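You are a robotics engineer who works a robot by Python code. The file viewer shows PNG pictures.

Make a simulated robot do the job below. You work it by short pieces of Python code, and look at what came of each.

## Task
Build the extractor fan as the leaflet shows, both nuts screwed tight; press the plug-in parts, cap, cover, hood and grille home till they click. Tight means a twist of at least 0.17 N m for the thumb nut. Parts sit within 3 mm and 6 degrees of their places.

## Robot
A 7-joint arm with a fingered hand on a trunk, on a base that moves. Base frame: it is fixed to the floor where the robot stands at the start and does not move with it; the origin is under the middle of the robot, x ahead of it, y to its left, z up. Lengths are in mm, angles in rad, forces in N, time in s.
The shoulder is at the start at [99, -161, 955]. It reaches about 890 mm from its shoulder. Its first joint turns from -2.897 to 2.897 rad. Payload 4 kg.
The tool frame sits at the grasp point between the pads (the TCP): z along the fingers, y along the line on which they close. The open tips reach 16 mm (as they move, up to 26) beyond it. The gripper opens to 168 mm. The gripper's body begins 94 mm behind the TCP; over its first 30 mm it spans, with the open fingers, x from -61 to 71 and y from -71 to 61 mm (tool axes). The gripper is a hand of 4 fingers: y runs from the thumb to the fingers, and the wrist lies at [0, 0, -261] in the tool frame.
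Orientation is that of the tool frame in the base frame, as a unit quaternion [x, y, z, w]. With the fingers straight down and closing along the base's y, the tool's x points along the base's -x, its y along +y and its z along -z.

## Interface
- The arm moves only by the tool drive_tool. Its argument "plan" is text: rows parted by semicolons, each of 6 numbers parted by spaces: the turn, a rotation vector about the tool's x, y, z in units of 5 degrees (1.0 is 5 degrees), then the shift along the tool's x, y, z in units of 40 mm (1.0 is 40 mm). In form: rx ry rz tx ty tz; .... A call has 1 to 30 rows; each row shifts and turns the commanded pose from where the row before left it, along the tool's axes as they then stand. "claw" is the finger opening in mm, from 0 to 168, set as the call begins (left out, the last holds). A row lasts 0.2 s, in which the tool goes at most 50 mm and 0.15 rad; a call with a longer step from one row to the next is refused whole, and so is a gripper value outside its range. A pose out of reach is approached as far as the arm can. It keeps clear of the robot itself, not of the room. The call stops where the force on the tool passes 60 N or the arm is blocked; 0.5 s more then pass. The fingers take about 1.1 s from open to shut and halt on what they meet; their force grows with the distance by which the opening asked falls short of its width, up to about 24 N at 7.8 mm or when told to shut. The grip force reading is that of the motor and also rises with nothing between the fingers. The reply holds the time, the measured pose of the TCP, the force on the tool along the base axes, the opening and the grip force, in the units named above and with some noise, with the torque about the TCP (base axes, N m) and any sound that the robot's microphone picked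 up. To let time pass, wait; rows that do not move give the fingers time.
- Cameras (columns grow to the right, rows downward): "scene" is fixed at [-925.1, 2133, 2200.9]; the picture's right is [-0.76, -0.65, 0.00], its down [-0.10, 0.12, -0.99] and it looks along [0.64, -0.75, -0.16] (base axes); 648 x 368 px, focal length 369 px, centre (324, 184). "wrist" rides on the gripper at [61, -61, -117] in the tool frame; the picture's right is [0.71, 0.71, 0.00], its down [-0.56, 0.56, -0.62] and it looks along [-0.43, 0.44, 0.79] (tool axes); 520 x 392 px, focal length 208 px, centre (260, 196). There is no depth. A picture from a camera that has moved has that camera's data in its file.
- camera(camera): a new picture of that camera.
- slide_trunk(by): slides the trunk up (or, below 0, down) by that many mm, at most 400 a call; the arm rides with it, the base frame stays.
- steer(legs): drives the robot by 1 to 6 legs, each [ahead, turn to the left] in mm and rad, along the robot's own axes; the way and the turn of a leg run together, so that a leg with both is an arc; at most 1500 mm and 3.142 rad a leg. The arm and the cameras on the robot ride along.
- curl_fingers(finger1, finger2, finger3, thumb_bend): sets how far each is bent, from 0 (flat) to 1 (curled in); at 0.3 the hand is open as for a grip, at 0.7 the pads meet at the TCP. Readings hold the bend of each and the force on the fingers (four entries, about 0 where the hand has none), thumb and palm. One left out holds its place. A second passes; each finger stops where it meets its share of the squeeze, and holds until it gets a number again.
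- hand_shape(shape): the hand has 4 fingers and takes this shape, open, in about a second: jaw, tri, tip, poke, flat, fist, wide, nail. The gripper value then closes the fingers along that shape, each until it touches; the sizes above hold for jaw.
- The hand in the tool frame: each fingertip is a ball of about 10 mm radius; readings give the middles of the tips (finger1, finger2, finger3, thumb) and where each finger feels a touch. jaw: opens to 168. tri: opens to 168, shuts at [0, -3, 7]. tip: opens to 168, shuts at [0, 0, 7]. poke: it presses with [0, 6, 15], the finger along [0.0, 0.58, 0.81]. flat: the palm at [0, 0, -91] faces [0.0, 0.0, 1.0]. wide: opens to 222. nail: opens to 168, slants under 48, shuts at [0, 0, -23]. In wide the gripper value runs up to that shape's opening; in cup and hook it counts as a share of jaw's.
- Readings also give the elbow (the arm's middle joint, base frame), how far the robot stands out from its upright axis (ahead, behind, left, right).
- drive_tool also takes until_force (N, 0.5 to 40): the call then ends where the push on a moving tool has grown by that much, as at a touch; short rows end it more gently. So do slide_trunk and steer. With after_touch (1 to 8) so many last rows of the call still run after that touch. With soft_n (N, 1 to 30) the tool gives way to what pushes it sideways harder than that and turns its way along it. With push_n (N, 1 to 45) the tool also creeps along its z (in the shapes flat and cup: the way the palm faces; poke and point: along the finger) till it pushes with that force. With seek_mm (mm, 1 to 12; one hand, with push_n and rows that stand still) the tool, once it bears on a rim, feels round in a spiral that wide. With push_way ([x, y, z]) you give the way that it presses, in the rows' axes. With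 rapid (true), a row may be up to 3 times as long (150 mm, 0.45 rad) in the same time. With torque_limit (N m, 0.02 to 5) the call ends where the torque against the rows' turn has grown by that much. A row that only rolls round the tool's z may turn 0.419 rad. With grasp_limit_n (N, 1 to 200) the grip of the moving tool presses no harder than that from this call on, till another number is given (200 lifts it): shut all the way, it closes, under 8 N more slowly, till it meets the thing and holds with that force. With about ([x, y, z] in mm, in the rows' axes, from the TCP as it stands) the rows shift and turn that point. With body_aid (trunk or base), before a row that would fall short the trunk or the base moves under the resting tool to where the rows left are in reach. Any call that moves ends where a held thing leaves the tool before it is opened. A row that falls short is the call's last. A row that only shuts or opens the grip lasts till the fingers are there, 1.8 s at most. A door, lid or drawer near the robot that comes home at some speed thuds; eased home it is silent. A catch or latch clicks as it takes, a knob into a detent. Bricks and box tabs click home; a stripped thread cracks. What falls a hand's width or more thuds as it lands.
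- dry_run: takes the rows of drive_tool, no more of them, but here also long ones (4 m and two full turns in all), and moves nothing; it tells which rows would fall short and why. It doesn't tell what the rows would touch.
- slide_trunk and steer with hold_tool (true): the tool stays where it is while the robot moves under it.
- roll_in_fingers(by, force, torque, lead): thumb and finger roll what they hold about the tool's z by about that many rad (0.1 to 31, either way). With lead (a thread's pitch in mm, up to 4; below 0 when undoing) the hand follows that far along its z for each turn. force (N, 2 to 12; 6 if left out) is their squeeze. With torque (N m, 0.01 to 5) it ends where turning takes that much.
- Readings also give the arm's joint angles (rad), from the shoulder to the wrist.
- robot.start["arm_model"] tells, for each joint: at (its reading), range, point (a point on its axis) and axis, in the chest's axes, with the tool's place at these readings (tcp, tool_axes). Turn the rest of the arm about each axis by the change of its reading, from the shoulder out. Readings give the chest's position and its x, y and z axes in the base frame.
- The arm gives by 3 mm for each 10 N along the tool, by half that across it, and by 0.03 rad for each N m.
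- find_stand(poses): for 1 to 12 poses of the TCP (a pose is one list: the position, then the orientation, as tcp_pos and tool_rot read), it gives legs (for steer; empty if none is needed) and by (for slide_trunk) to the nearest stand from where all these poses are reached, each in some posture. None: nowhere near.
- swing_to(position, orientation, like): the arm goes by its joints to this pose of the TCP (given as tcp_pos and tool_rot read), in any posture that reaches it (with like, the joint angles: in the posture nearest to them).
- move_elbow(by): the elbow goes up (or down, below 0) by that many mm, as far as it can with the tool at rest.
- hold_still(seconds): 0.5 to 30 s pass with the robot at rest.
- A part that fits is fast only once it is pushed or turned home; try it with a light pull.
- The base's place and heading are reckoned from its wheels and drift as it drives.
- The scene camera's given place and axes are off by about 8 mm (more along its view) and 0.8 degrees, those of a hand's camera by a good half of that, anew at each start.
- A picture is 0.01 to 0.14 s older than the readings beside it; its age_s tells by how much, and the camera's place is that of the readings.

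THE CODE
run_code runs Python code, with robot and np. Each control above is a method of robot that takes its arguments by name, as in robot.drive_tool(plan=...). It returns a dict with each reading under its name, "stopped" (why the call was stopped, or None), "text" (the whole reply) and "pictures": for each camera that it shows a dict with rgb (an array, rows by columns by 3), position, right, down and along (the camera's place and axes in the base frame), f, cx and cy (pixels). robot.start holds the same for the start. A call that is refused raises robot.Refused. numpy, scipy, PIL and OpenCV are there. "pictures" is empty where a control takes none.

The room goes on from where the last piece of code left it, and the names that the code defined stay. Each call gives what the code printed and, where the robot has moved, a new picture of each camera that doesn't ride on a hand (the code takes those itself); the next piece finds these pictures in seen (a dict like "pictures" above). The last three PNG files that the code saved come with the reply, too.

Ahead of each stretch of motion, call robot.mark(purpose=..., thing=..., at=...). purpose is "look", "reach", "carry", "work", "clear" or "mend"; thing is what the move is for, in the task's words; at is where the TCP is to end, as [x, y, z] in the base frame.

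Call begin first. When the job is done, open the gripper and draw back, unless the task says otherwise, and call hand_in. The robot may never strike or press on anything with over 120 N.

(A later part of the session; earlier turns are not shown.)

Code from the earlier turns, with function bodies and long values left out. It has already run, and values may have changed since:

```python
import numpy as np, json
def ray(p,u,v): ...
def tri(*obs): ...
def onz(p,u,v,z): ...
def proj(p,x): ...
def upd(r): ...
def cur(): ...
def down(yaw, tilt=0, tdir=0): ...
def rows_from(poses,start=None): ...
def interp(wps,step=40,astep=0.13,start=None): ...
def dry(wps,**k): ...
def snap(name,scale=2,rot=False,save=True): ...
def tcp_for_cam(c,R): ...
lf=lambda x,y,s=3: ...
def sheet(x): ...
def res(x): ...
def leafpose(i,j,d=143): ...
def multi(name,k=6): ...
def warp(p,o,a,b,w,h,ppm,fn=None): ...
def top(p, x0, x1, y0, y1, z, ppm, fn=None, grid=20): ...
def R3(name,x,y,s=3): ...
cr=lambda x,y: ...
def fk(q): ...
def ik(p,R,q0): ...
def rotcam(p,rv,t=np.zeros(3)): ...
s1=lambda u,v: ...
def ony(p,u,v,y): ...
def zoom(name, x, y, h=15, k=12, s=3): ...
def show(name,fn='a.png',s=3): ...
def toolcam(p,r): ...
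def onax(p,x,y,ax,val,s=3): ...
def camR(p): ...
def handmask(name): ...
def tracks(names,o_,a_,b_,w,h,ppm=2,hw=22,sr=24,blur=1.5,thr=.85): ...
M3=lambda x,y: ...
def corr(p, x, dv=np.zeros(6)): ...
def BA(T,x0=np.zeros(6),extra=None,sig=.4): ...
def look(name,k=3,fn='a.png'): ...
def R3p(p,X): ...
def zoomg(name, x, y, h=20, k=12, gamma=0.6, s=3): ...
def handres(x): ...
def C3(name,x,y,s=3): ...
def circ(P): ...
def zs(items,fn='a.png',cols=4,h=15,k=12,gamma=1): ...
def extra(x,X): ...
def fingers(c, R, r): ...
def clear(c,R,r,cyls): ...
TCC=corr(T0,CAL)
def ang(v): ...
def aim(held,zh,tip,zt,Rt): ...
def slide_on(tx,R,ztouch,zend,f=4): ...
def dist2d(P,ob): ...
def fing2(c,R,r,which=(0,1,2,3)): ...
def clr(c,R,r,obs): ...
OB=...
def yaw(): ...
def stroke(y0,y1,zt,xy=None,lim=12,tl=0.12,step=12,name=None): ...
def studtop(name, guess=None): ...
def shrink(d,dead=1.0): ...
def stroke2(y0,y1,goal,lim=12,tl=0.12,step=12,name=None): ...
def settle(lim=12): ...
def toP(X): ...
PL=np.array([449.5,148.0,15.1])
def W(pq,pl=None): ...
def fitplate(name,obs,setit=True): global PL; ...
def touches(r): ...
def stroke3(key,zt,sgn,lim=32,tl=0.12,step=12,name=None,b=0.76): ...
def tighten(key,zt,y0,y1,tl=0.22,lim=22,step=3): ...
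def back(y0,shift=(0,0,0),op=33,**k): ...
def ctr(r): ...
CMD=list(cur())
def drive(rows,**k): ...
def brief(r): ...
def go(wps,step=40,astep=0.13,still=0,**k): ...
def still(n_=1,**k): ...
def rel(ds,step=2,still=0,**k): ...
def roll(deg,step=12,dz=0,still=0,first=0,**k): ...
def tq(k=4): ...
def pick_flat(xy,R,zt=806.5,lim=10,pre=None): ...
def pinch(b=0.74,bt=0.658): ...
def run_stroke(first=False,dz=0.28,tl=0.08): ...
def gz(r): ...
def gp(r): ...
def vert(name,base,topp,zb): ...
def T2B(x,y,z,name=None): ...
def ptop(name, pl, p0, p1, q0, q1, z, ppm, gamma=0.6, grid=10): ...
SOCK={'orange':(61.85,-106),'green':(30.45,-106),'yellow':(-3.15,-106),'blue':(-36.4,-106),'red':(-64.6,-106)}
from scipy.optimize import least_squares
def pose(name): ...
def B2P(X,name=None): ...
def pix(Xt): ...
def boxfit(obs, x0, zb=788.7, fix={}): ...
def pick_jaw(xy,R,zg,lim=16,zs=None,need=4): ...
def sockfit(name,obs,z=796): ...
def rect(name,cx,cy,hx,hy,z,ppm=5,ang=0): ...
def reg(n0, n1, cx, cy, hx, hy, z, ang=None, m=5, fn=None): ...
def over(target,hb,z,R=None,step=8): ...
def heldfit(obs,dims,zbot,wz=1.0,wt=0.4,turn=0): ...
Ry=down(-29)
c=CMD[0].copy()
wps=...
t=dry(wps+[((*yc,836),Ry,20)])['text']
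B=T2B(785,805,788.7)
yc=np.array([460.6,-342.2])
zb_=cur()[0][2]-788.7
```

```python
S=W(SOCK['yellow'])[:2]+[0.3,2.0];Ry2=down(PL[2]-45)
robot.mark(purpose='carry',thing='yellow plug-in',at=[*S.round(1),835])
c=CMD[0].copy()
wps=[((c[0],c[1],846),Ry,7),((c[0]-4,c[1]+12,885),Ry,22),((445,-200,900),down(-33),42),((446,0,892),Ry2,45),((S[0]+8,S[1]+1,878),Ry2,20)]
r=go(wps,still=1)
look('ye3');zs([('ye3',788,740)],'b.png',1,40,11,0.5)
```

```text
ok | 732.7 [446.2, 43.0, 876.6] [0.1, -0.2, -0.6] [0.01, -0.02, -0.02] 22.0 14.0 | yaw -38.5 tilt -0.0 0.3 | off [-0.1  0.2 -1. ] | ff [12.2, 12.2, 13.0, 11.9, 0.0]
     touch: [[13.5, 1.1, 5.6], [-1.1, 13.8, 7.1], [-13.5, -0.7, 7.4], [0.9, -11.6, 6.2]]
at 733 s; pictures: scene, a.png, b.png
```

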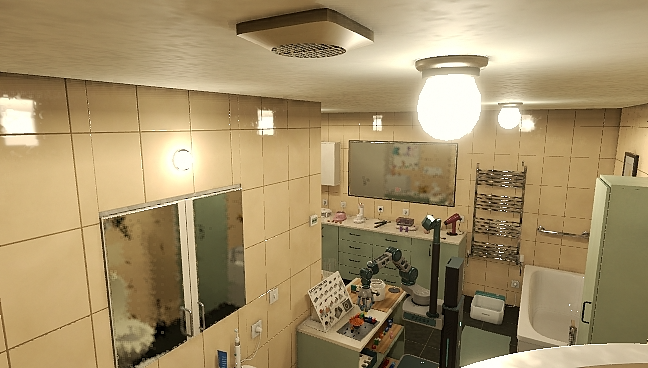

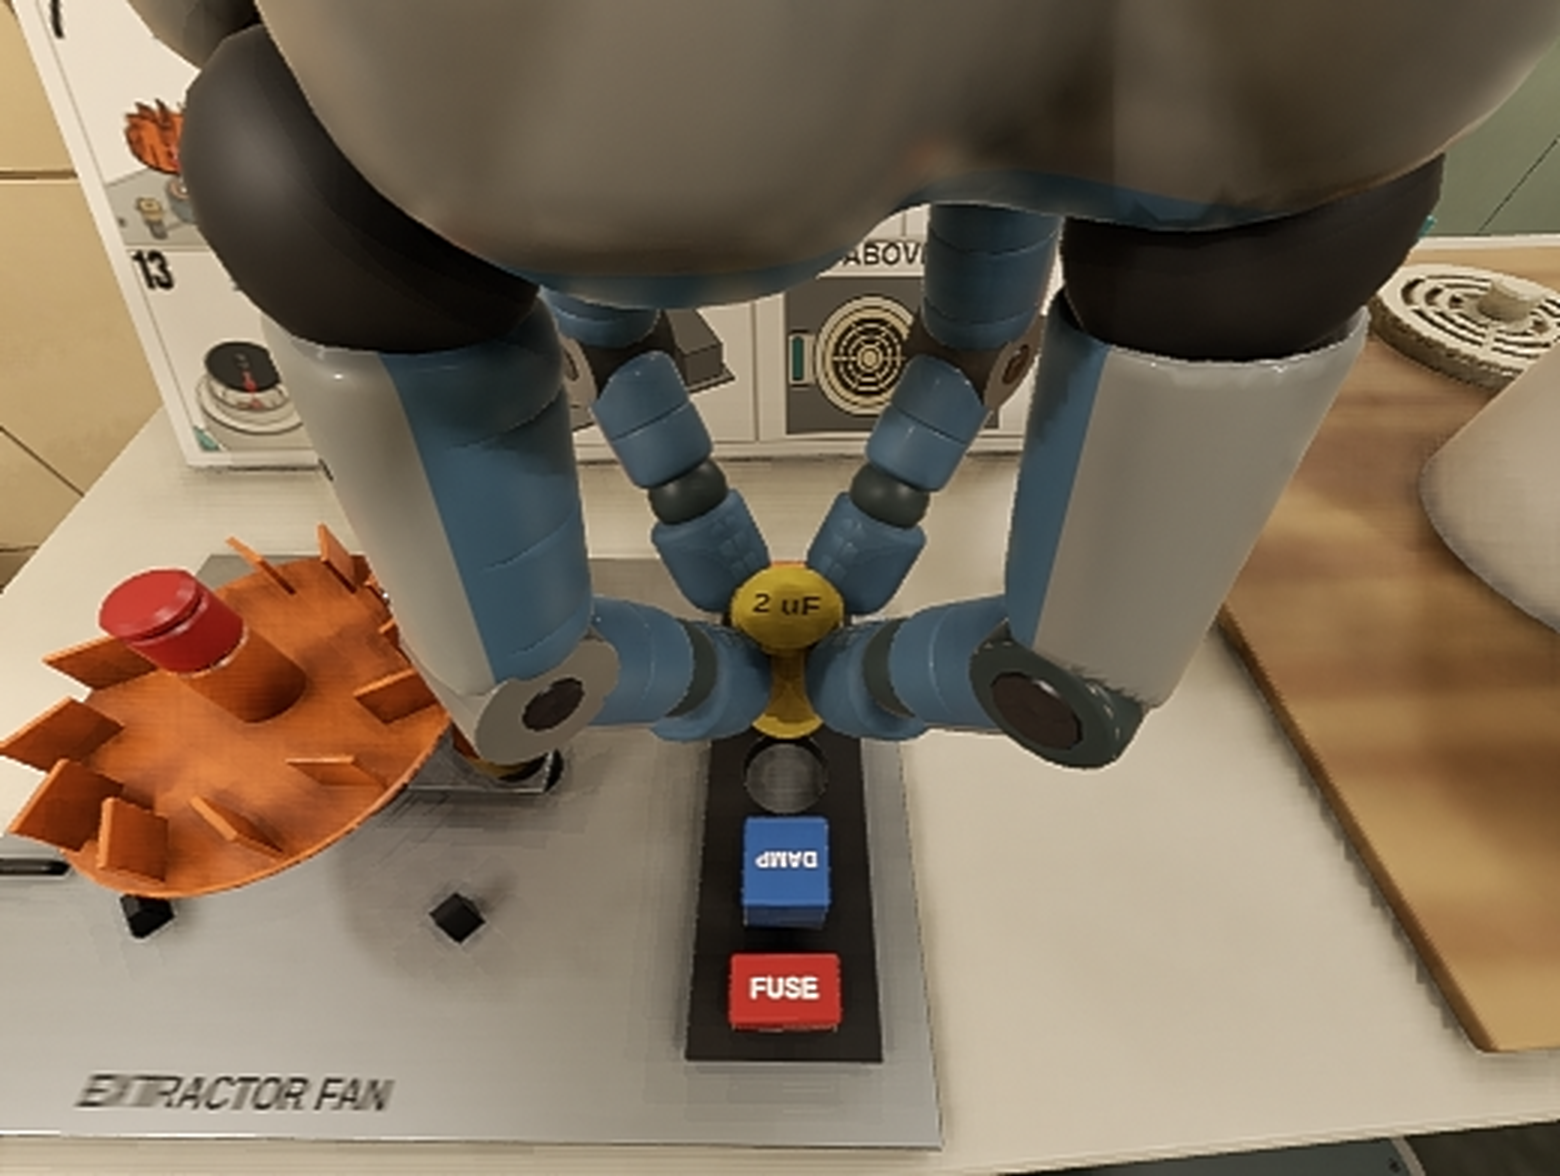

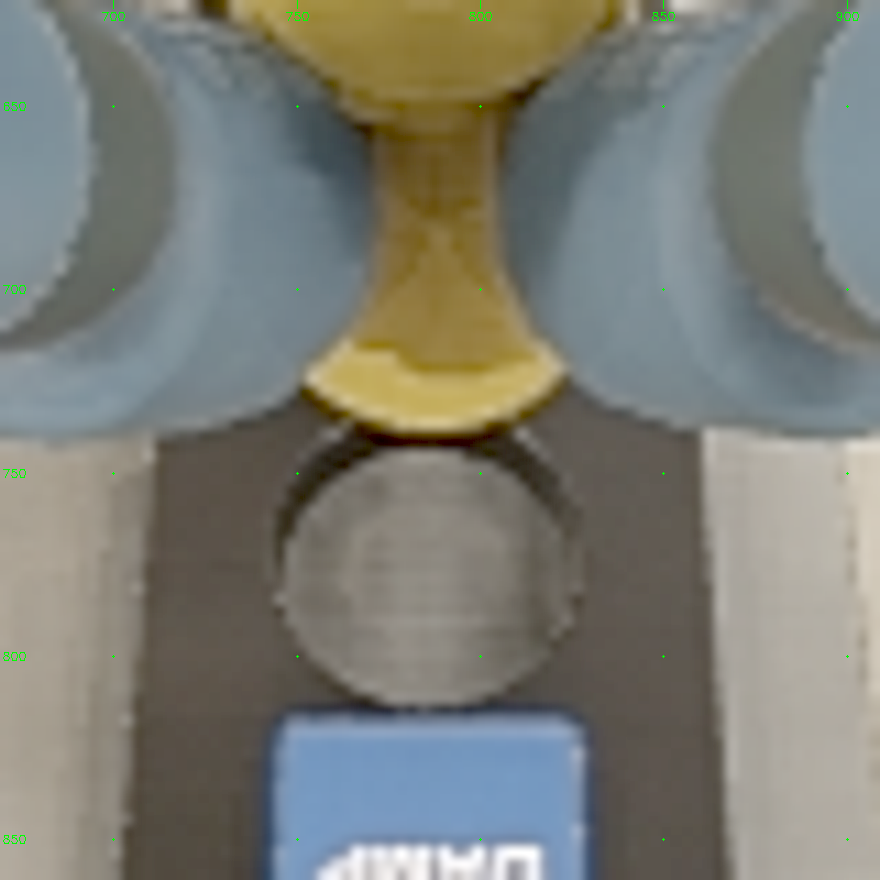

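```python
ci=circ([T2B(*u,796)[:2] for u in [(743,772),(748,752),(762,738.5),(812,739.5),(824,753),(828.5,773),(824,793),(806,810),(786,815),(765,810),(749,794)]]);print(ci)
pts=np.array([onax(TCC,*u,2,44.1)[:2] for u in [(753,724),(765,734),(787,739.5),(808,734),(823,722)]])
o=least_squares(lambda x:np.linalg.norm(pts-x,axis=1)-12.6,[0,0]);print(o.x,o.fun.round(2), onax(TCC,787,607.5,2,0.5))
hb=np.r_[o.x,44.1];s=ci[0][:2]
c,R=cur();d=s-(c+R.apply(hb))[:2];p=CMD[0].copy();print(d)
r=go([((p[0]+d[0],p[1]+d[1],872),Ry2,5),((p[0]+d[0],p[1]+d[1],845.5),Ry2,7)],still=1,until_force=3)
look('ye4',fn=None);sh_=reg('ye3','ye4',*W((-72,-106))[:2],12,29,796,fn='b.png');zs([('ye4',788,740)],'a.png',1,40,11,0.5)
```

```text
(array([438.1,  41.9,  14. ]), np.float64(0.2))
[ 0.14332257 -0.30606723] [-0.12  0.01  0.16 -0.06 -0.07] [0.2 0.1 0.5]
[-7.60159029 -0.92483693]
ok | 734.5 [439.2, 42.2, 847.0] [-0.7, 1.0, 0.2] [-0.01, 0.0, 0.01] 22.0 14.1 | yaw -38.5 tilt -0.0 0.3 | off [0.4 0.2 1. ] | ff [12.1, 12.1, 13.0, 11.9, 0.0]
     touch: [[12.6, 1.2, 5.7], [-1.2, 14.1, 6.1], [-12.8, 0.1, 6.3], [1.4, -12.0, 6.5]]
reg shift [-0.82  0.11] score 0.72
at 734 s; pictures: scene, b.png, a.png
```

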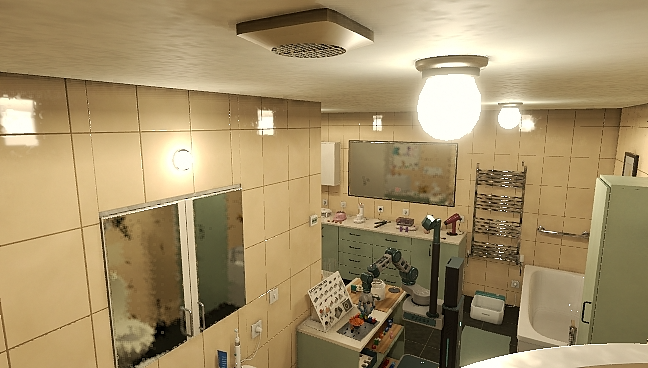

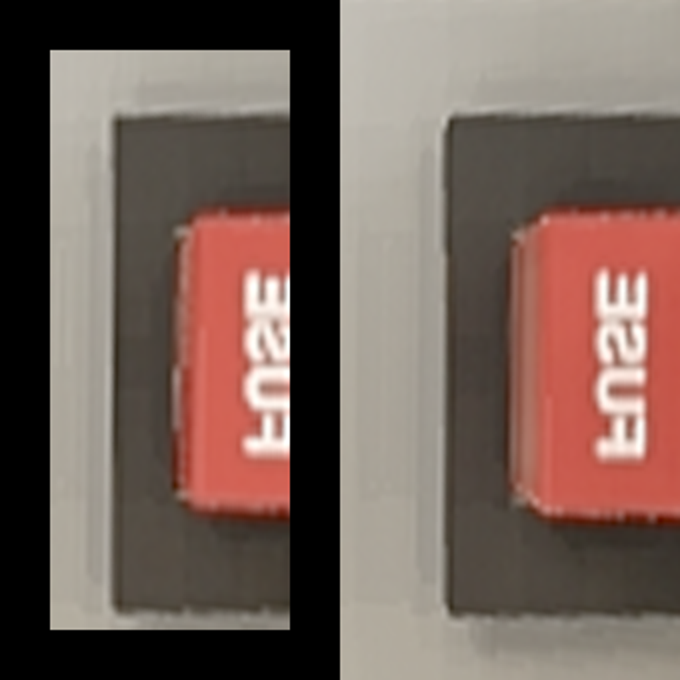

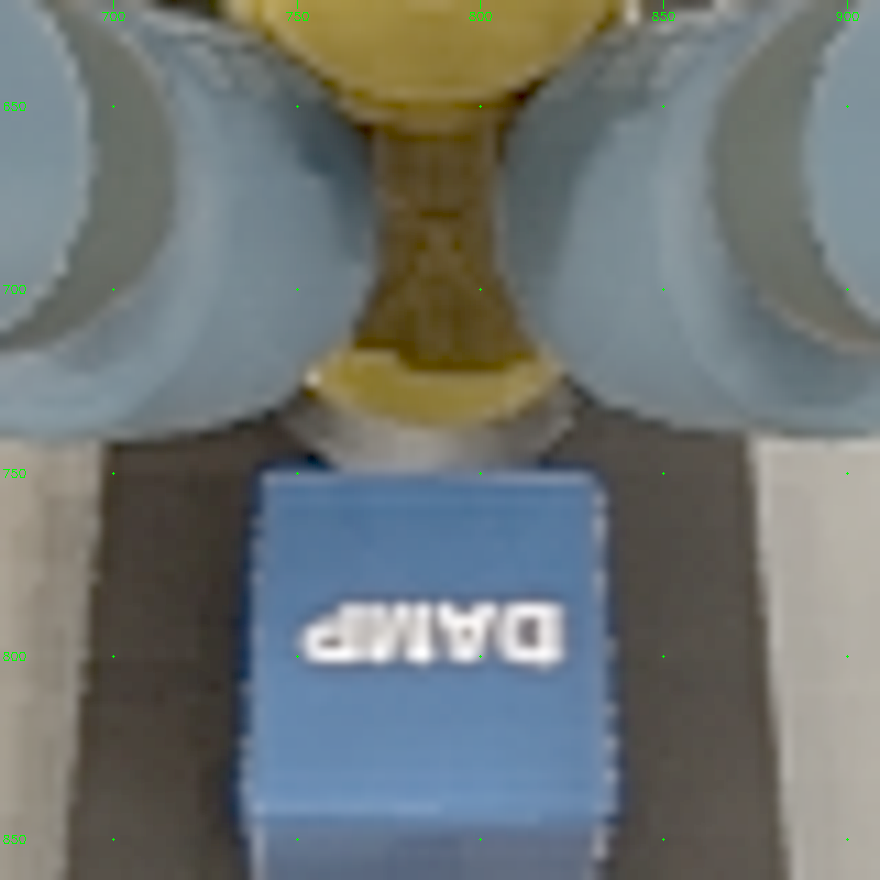

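```python
c,R=cur();e=s+sh_-(c+R.apply(hb))[:2];print(e)
robot.mark(purpose='work',thing='yellow plug-in',at=[437.6,42.2,833])
r=rel([(e[0]*.9,e[1],-3.5,1.8),(0,0,-10.5,1.5)],until_force=9)
look('ye5',fn=None);zs([('ye5',788,680)],'a.png',1,45,11,0.5)
```

```text
[-1.41864717 -0.01340055]
ok | 737.0 [437.3, 42.2, 834.9] [-0.5, -1.1, 7.6] [-0.01, 0.01, 0.0] 22.0 14.1 | yaw -38.4 tilt 0.0 0.0 | off [-0.2  0.3  2.9] | ff [14.5, 14.8, 15.2, 12.5, 0.0]
     touch: [[13.1, 1.4, 6.5], [-0.5, 13.7, 6.0], [-12.6, 0.0, 6.0], [1.0, -11.7, 6.1]]
at 737 s; pictures: scene, a.png
```

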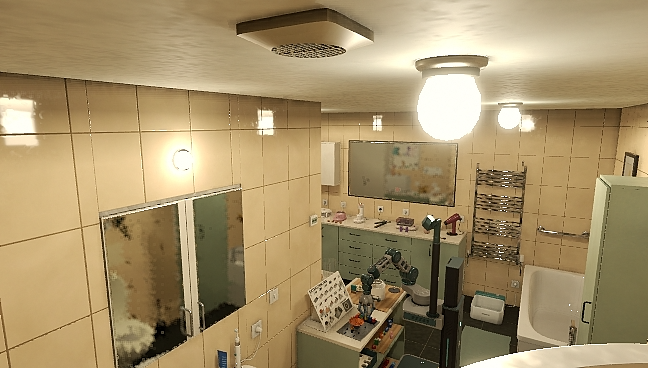

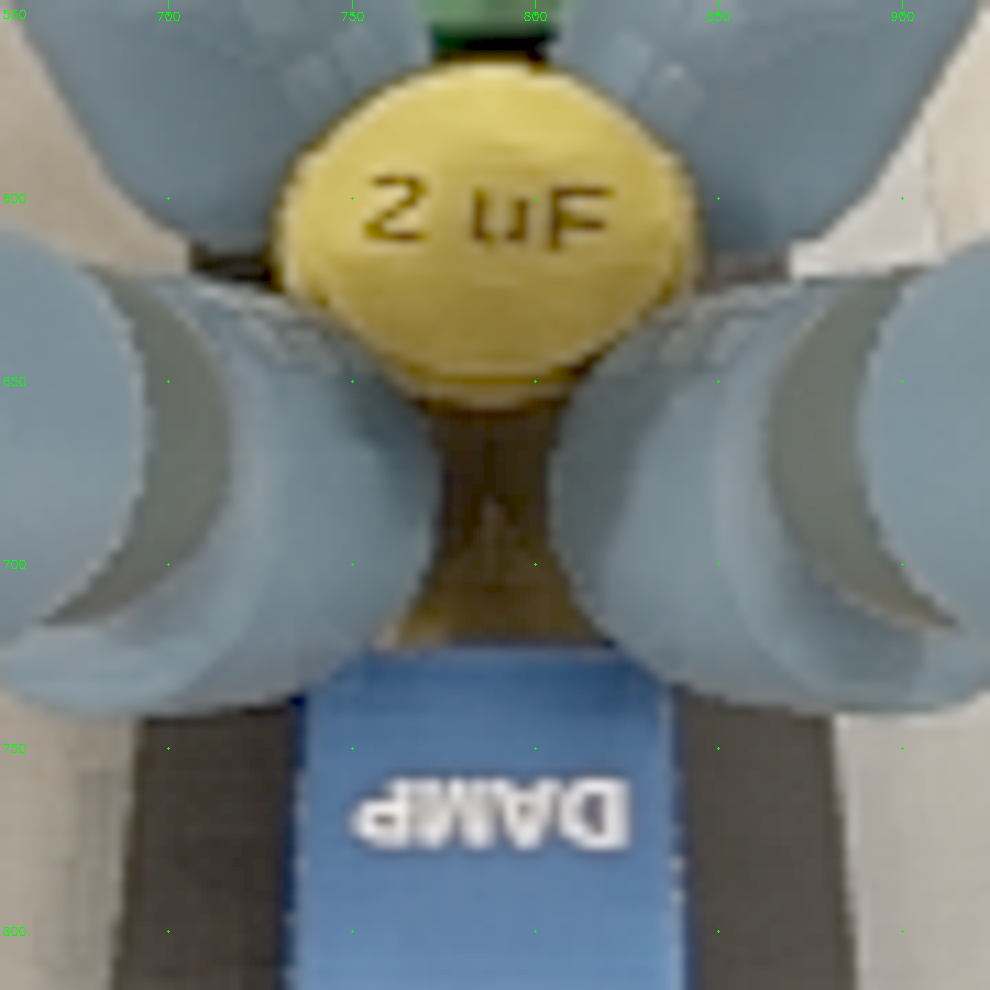

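```python
r=rel([(0,0,3,3)],claw=29)
p=CMD[0].copy()
r=go([((p[0],p[1],846),Ry2,6),((p[0]+0.3,p[1],859),Ry2,8)])
r=still(3,claw=2);print(r['fingertips'])
r=rel([(0,0,-3,3),(0,0,-18,1.5)],until_force=15)
```

```text
ok | 737.7 [437.0, 42.0, 834.9] [-1.7, 0.3, 1.1] [-0.04, 0.05, 0.04] 27.3 0.1 | yaw -38.6 tilt -0.1 -0.1 | off [-0.5  0.1 -0.1] | ff [0.0, 3.1, 1.2, 0.0, 0.1]
     touch: [-, [-3.7, 22.8, 8.8], [-23.0, 3.2, 8.2], -]
ok | 738.9 [438.1, 42.1, 859.6] [0.4, 0.1, 0.1] [0.0, -0.02, 0.01] 29.6 0.2 | yaw -38.8 tilt -0.1 -0.1 | off [0.3 0.2 0.6] | ff [0.0, 0.0, 0.0, 0.1, 0.0]
ok | 740.9 [437.9, 42.3, 859.3] [-0.1, 0.2, 0.6] [0.02, -0.03, 0.04] 0.0 14.4 | yaw -38.8 tilt -0.1 -0.1 | off [0.1 0.4 0.3] | ff [0.0, 0.0, 0.0, 0.0, 0.0]
     mean force: [-0.02, -0.02, -0.03]
[[9.6, 0.6, 9.0], [-0.3, 9.5, 7.6], [-11.2, -0.1, 7.3], [0.4, -8.6, 7.3]]
stopped in row 12: the force on the tool changed by as much as was asked | 743.7 [437.5, 42.0, 849.3] [-0.2, 1.1, 1.2] [0.0, -0.03, 0.0] 0.0 4.8 | yaw -38.8 tilt 0.6 -0.1 | off [-0.3  0.1  3.8] | ff [0.0, 0.1, 0.0, 0.1, 0.0]
     heard: snap
at 744 s; pictures: scene
```

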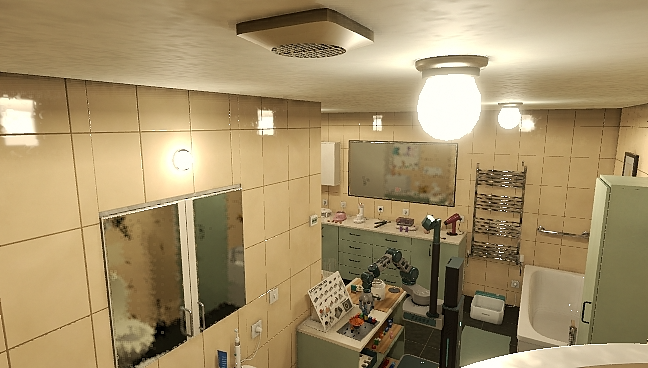

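```python
robot.mark(purpose='clear',thing='yellow plug-in',at=[450,0,905])
CMD[0]=cur()[0];p=CMD[0].copy()
r=go([((p[0],p[1],866),Ry2,10),((452,10,905),down(-40),30)],claw=92)
look('pl1',fn='b.png')
robot.mark(purpose='reach',thing='cover',at=[701,-480,836])
Rv=down(-49)
wps=[((475,-70,940),down(-42),45),((560,-230,968),down(-45),48),((660,-410,962),down(-48),48),((701,-480,915),Rv,36)]
t=dry(wps)['text']
if not t.startswith('every'): raise RuntimeError(t)
r=go(wps,still=1)
look('cv1')
```

```text
ok | 745.6 [452.8, 9.7, 904.6] [1.1, 0.5, -0.3] [0.01, -0.02, -0.04] 92.4 0.0 | yaw -40.1 tilt -0.1 -0.2 | off [ 0.6 -0.2 -0.3] | ff [0.0, 0.0, 0.1, 0.0, 0.1]
14 every row is in reach
fingertips at the last pose, as now bent (base frame): [[664.0, -438.0, 909.0], [743.0, -443.0, 908.0], [737.0, -522.0, 908.0], [658.0, -517.0, 908.0]]
ok | 749.2 [700.5, -481.0, 916.2] [-0.6, -0.3, -0.3] [0.01, 0.01, 0.01] 92.4 0.1 | yaw -48.9 tilt 0.0 0.0 | off [-0.3 -0.7  0.8] | ff [0.0, 0.0, 0.0, 0.0, 0.1]
at 749 s; pictures: scene, b.png, a.png
```

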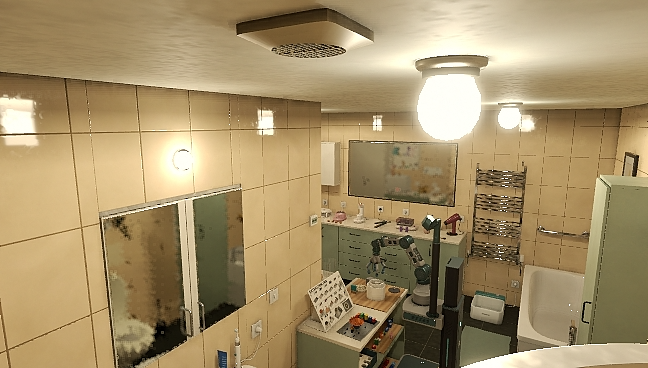

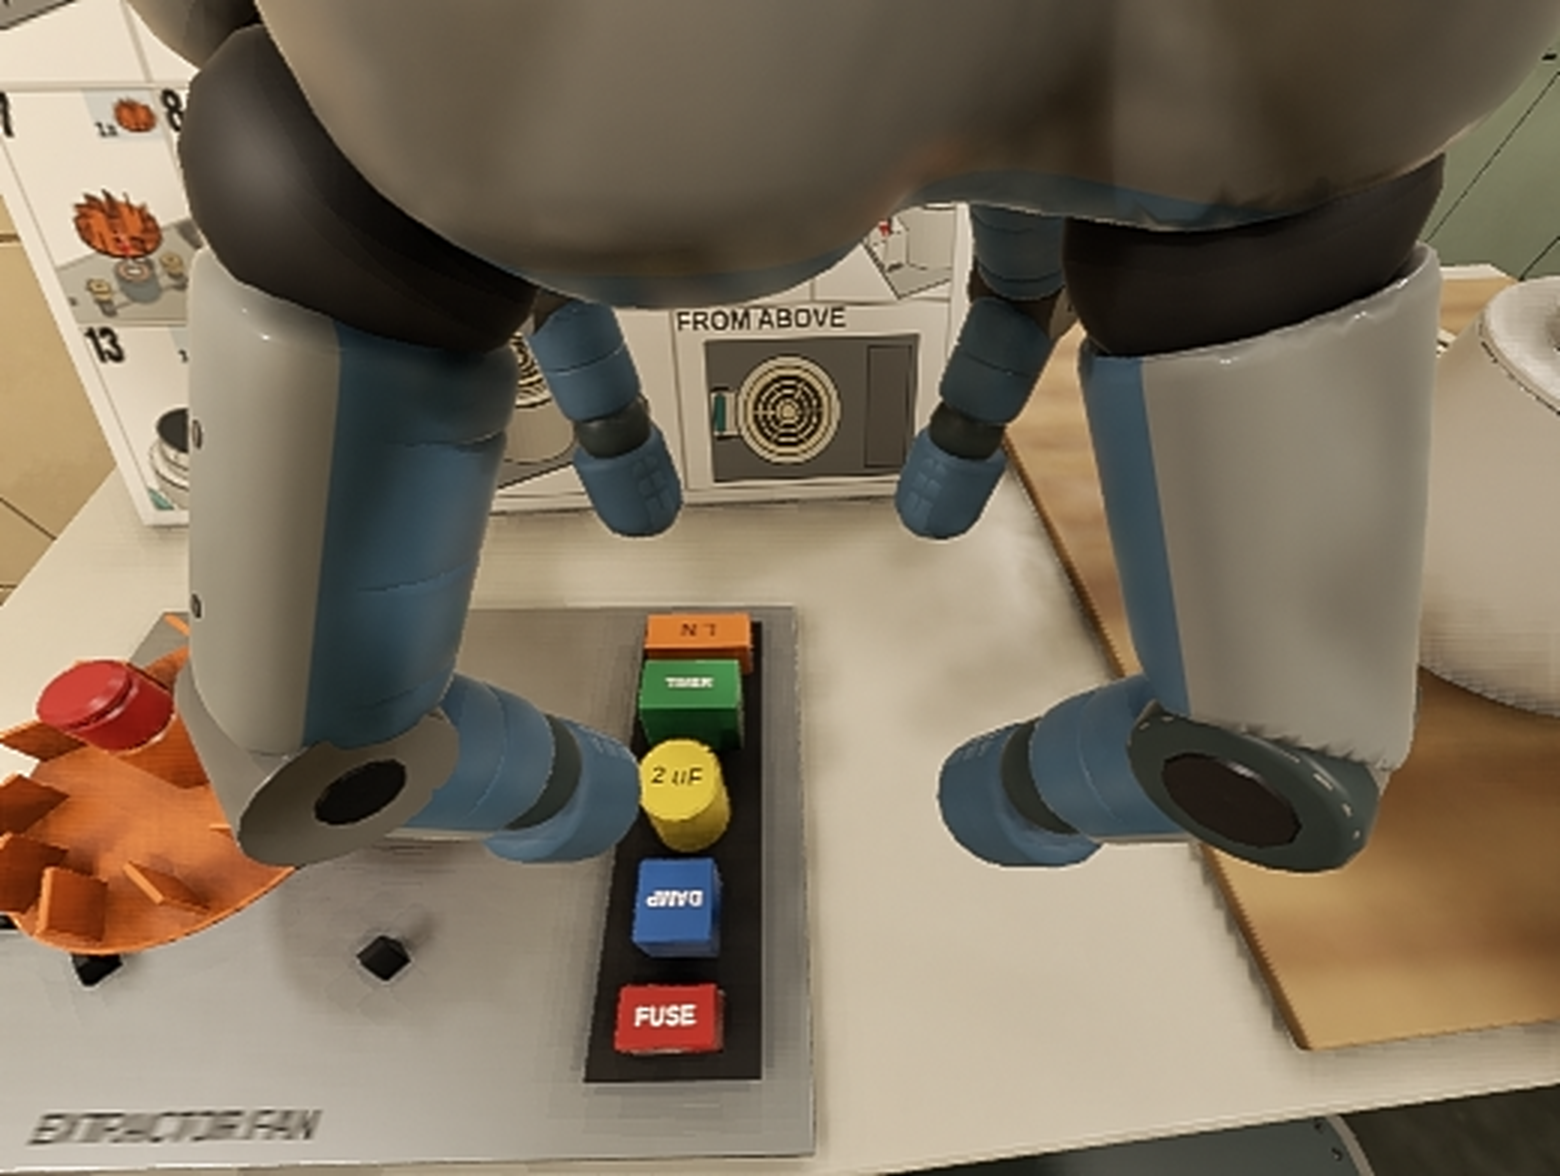

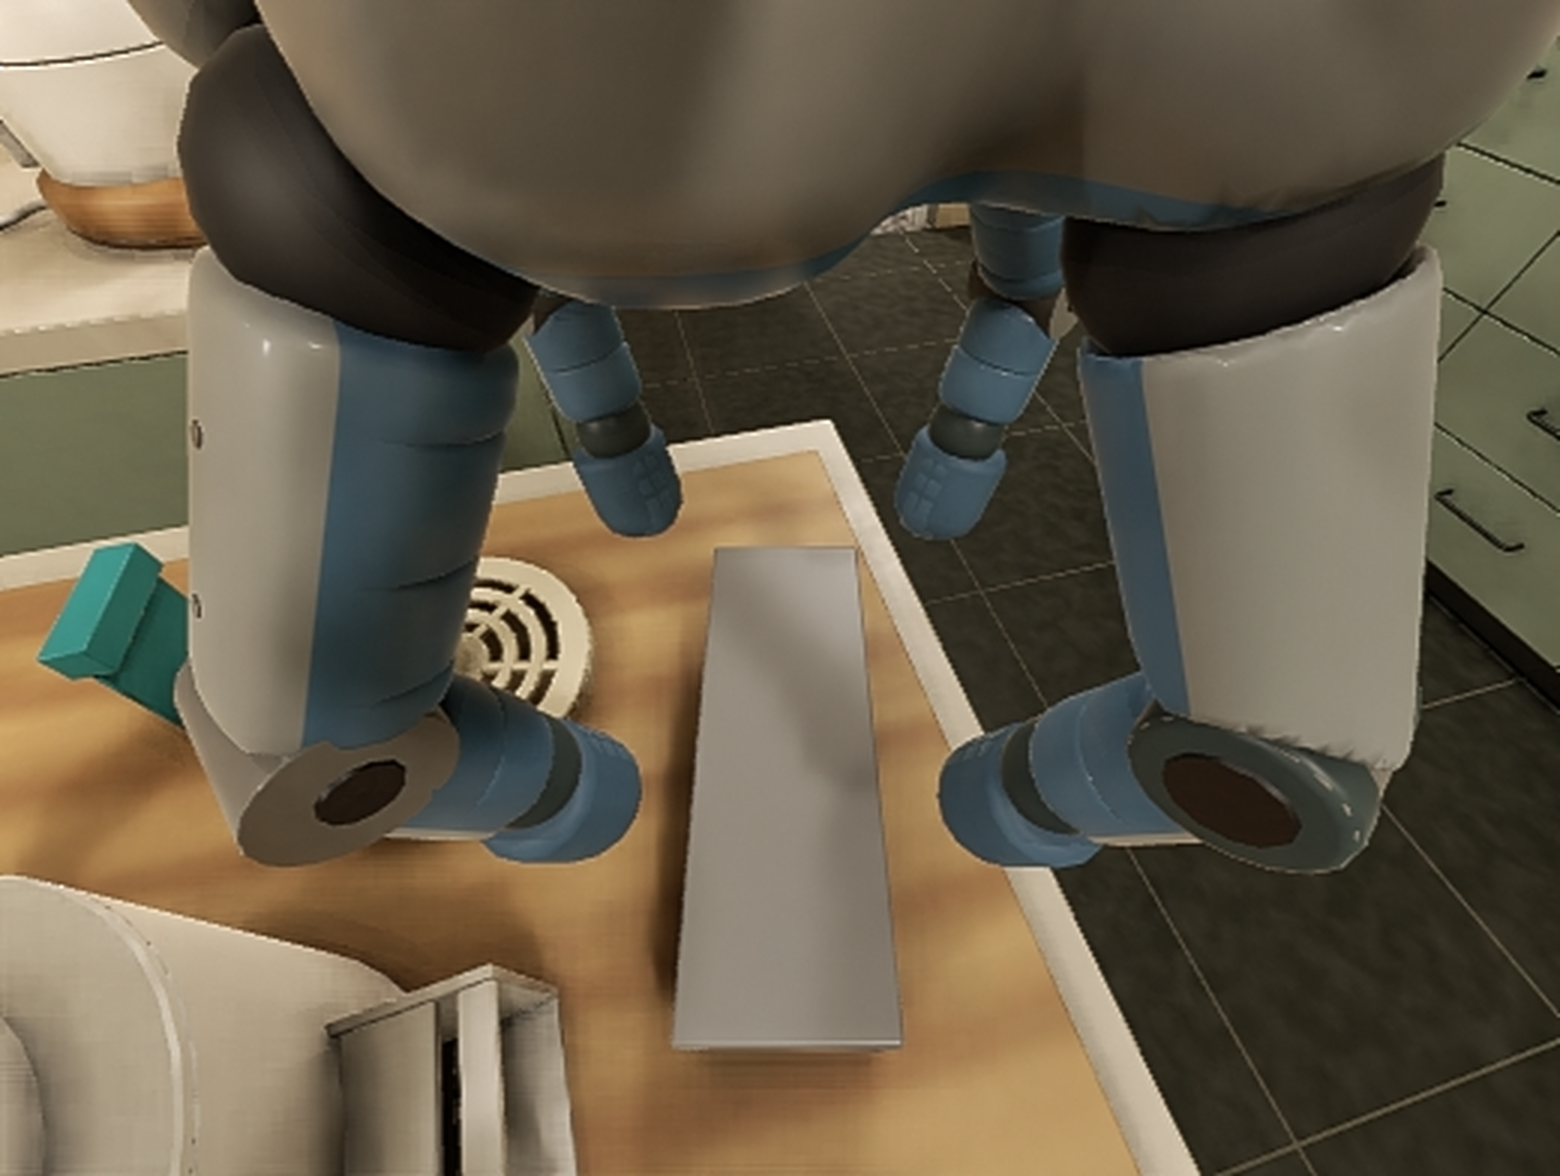

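```python
zs([('cv1',715,547),('cv1',855,547),('cv1',672,1047),('cv1',903,1047),('bl1',1054,850),('bl1',890,1063)],'a.png',3,12,16,0.7)
print(tri(C3('cv1',855,547),C3('bl1',1054,847)),tri(C3('cv1',715,547),C3('bl1',900,1063)))
for z in (836,840,844): 
    P=[T2B(*u,z) for u in [(715,547),(855,547),(903,1047),(672,1047)]];print(z,np.mean(P,0).round(1),[np.linalg.norm(P[i]-P[(i+1)%4]).round(1) for i in range(4)],np.degrees(np.arctan2(*((P[0]+P[1]-P[2]-P[3])[1::-1]))).round(2))
zs([('pl1',690,720),('pl1',680,950)],'b.png',2,45,8,0.7)
```

```text
(array([ 781.2, -514.4,  838.5]), [0.7, 0.7]) (array([ 785.4, -457. ,  838.2]), [1.0, 1.0])
836 [ 704.7 -481.4  836. ] [np.float64(58.4), np.float64(168.2), np.float64(58.5), np.float64(168.2)] -3.55
840 [ 702.9 -481.3  840. ] [np.float64(57.2), np.float64(164.8), np.float64(57.3), np.float64(164.8)] -3.55
844 [ 701.1 -481.1  844. ] [np.float64(56.0), np.float64(161.3), np.float64(56.1), np.float64(161.3)] -3.55
at 749 s; pictures: a.png, b.png
```

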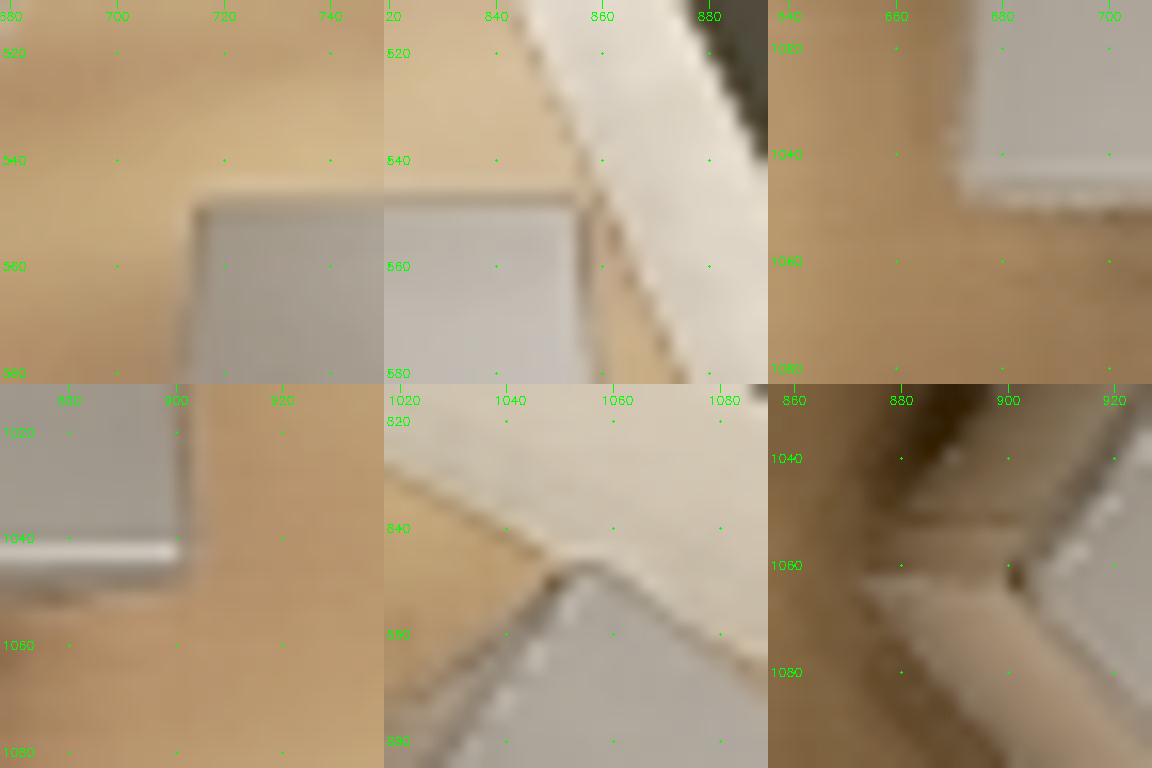

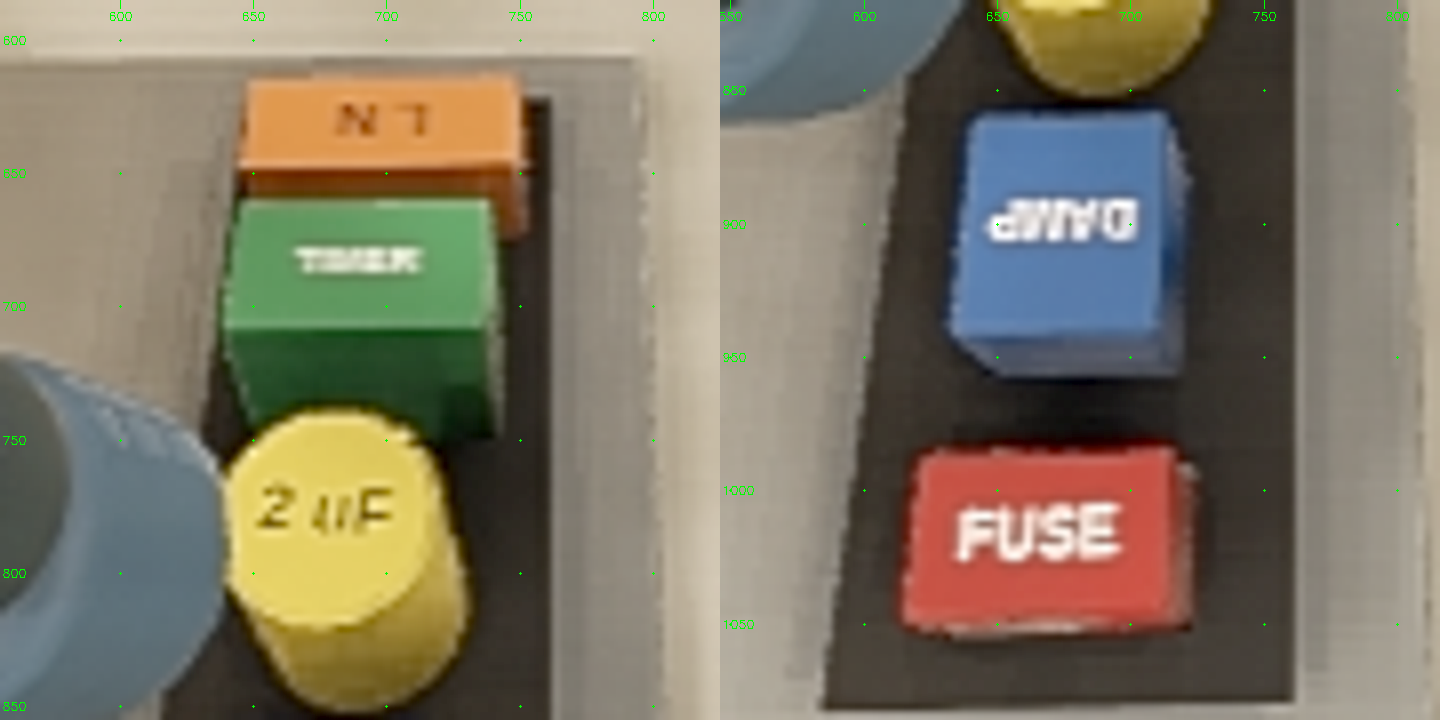

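```python
n_='pl1';NLs,NRs,FRs=[T2B(*u,796,n_) for u in [(584,1082),(761.5,1079),(762,621.5)]]
ep3=(FRs-NRs)/np.linalg.norm(FRs-NRs);eq3=np.cross([0,0,1],ep3);print(np.linalg.norm(FRs-NRs),np.linalg.norm(NLs-NRs),np.degrees(np.arctan2(ep3[1],ep3[0])))
o_=(NLs+NRs)/2+78.5*ep3;print('strip centre',o_)
tops={'orange':([(648,613),(750,613),(751,648),(645,648)],28.8),'green':([(645,660),(738,660),(737,708),(639,708)],39.5),'blue':([(641,858),(714,858),(711,942),(632,942)],34.2),'red':([(620,984),(718,984),(715,1052),(613,1052)],30.5),'yellow':([(682,737.5),(721,777),(674,821),(638,779)],43.6)}
for k,(u,h_) in tops.items():
    tgt=o_+SOCK[k][0]*ep3
    best=min((np.linalg.norm((np.mean([T2B(*v,z,n_) for v in u],0)-tgt)[:2]).round(1),z) for z in np.arange(805,845,.25));print(k,best,'seated would be',785.5+h_)
```

```text
156.9281141435819 50.0214444132372 6.254263966605136
strip centre [441.72108053  42.0206641  796.        ]
orange (np.float64(0.3), np.float64(814.0)) seated would be 814.3
green (np.float64(0.6), np.float64(827.5)) seated would be 825.0
blue (np.float64(0.1), np.float64(819.5)) seated would be 819.7
red (np.float64(0.3), np.float64(815.5)) seated would be 816.0
yellow (np.float64(0.4), np.float64(828.0)) seated would be 829.1
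at 749 s; pictures: none, as the robot has not moved
```

```python
Rv=down(-48.55);vc=np.array([703.8,-481.0])
r=go([((*vc,875),Rv,20),((*vc,864),Rv,11)],claw=105);print(r['fingertips'])
r=go([((*vc,845),Rv,6),((*vc,833),Rv,5)],until_force=3)
if r['stopped']: raise RuntimeError('touch')
r=still(5,claw=0,grasp_limit_n=9);print(r['fingertips'])
zb_=cur()[0][2]-788.7;print('bottom in tool',zb_)
look('cv2')
```

```text
ok | 750.3 [703.8, -481.0, 865.0] [-0.2, -0.5, 0.5] [-0.02, 0.0, -0.03] 104.6 0.0 | yaw -48.4 tilt -0.1 0.0 | off [0.  0.  0.7] | ff [0.0, 0.0, 0.0, 0.0, 0.0]
[[60.7, 0.3, 5.9], [0.5, 62.1, 6.8], [-61.3, 0.1, 6.9], [0.0, -62.1, 7.7]]
ok | 752.1 [705.2, -481.2, 834.5] [-0.2, 0.0, -0.1] [0.04, -0.04, 0.0] 104.7 0.1 | yaw -48.7 tilt -0.0 -0.1 | off [ 1.  -0.1  1. ] | ff [0.0, 0.0, 0.0, 0.0, 0.1]
ok | 753.9 [705.2, -481.1, 834.1] [0.2, 0.5, -0.8] [0.05, 0.0, 0.0] 83.0 9.0 | yaw -48.7 tilt -0.0 -0.1 | off [ 1.  -0.   0.6] | ff [6.7, 7.3, 7.1, 6.8, 0.0]
     mean force: [-0.09, -0.07, 0.06] | touch: [[46.6, -5.6, 5.9], [-5.0, 45.4, 6.0], [-45.7, 4.5, 7.4], [5.4, -45.2, 5.7]]
[[51.7, 0.2, 5.5], [0.0, 51.0, 5.3], [-51.6, 0.1, 7.1], [0.0, -50.0, 5.6]]
bottom in tool 45.39999999999998
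at 754 s; pictures: scene, a.png
```

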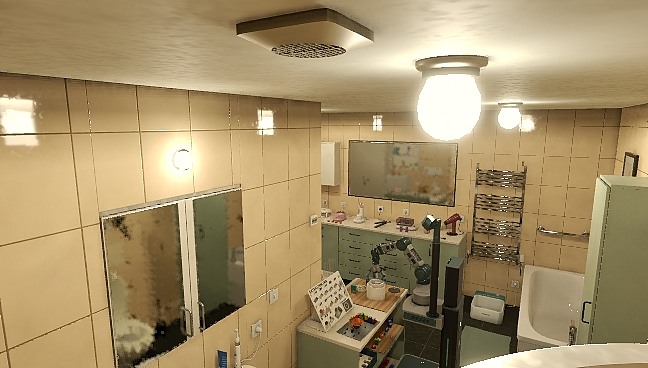

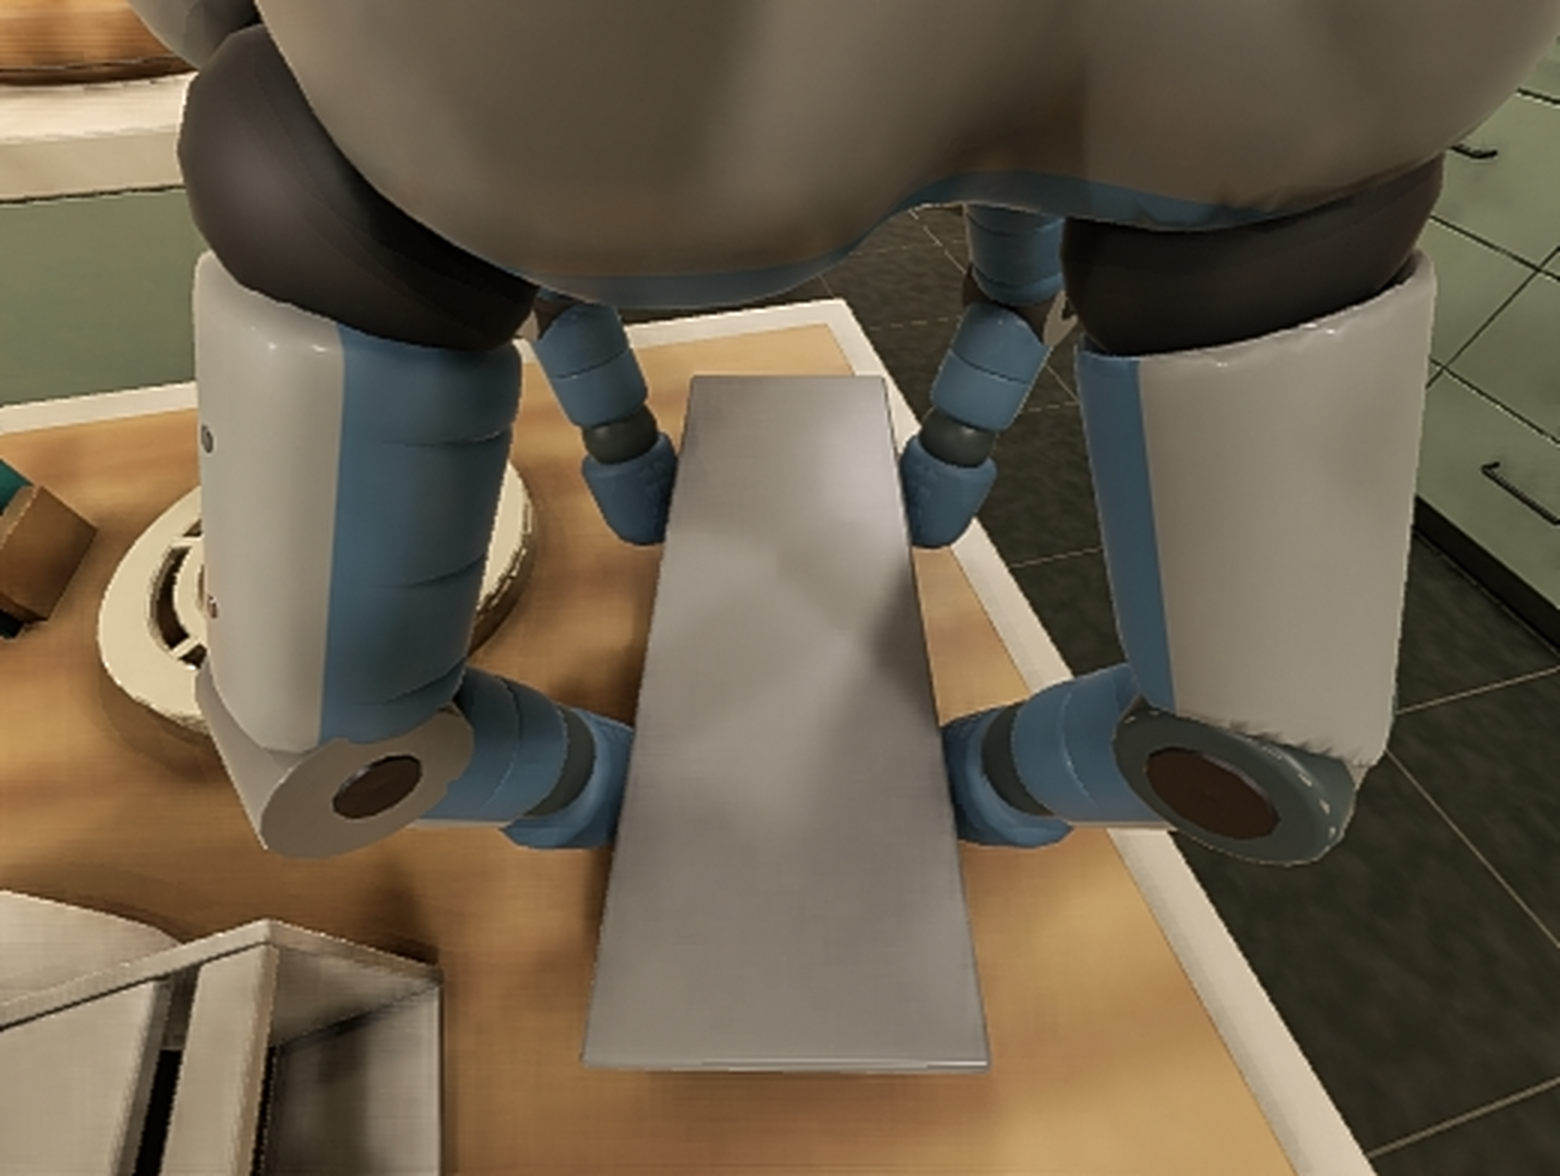

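```python
S=o_[:2];Rv2=down(6.25-45)
robot.mark(purpose='carry',thing='cover',at=[*S.round(1),836])
c=CMD[0].copy()
wps=[((c[0],c[1],848),Rv,7),((c[0],c[1],900),Rv,26),((690,-465,965),Rv,36),((650,-400,990),down(-47),40),((545,-215,990),down(-43),48),((475,-40,935),down(-40),48),((S[0]+22,S[1]-3,895),Rv2,36),((S[0]+22,S[1]+2.4,886),Rv2,10)]
t=dry(wps)['text']
if not t.startswith('every'): raise RuntimeError(t)
r=go(wps,still=1)
look('cv3')
```

```text
24 every row is in reach
fingertips at the last pose, as now bent (base frame): [[422.0, 77.0, 878.0], [495.0, 84.0, 879.0], [503.0, 13.0, 878.0], [431.0, 6.0, 878.0]]
ok | 759.6 [463.9, 44.8, 884.3] [0.1, -0.1, -1.6] [0.01, 0.01, -0.01] 83.0 9.2 | yaw -38.9 tilt -0.0 -0.1 | off [ 0.1  0.3 -1.2] | ff [8.4, 8.0, 8.0, 8.3, 0.0]
     touch: [[47.6, -5.6, 6.4], [-5.2, 45.8, 7.0], [-46.7, 5.1, 6.5], [5.5, -44.9, 6.5]]
at 760 s; pictures: scene, a.png
```

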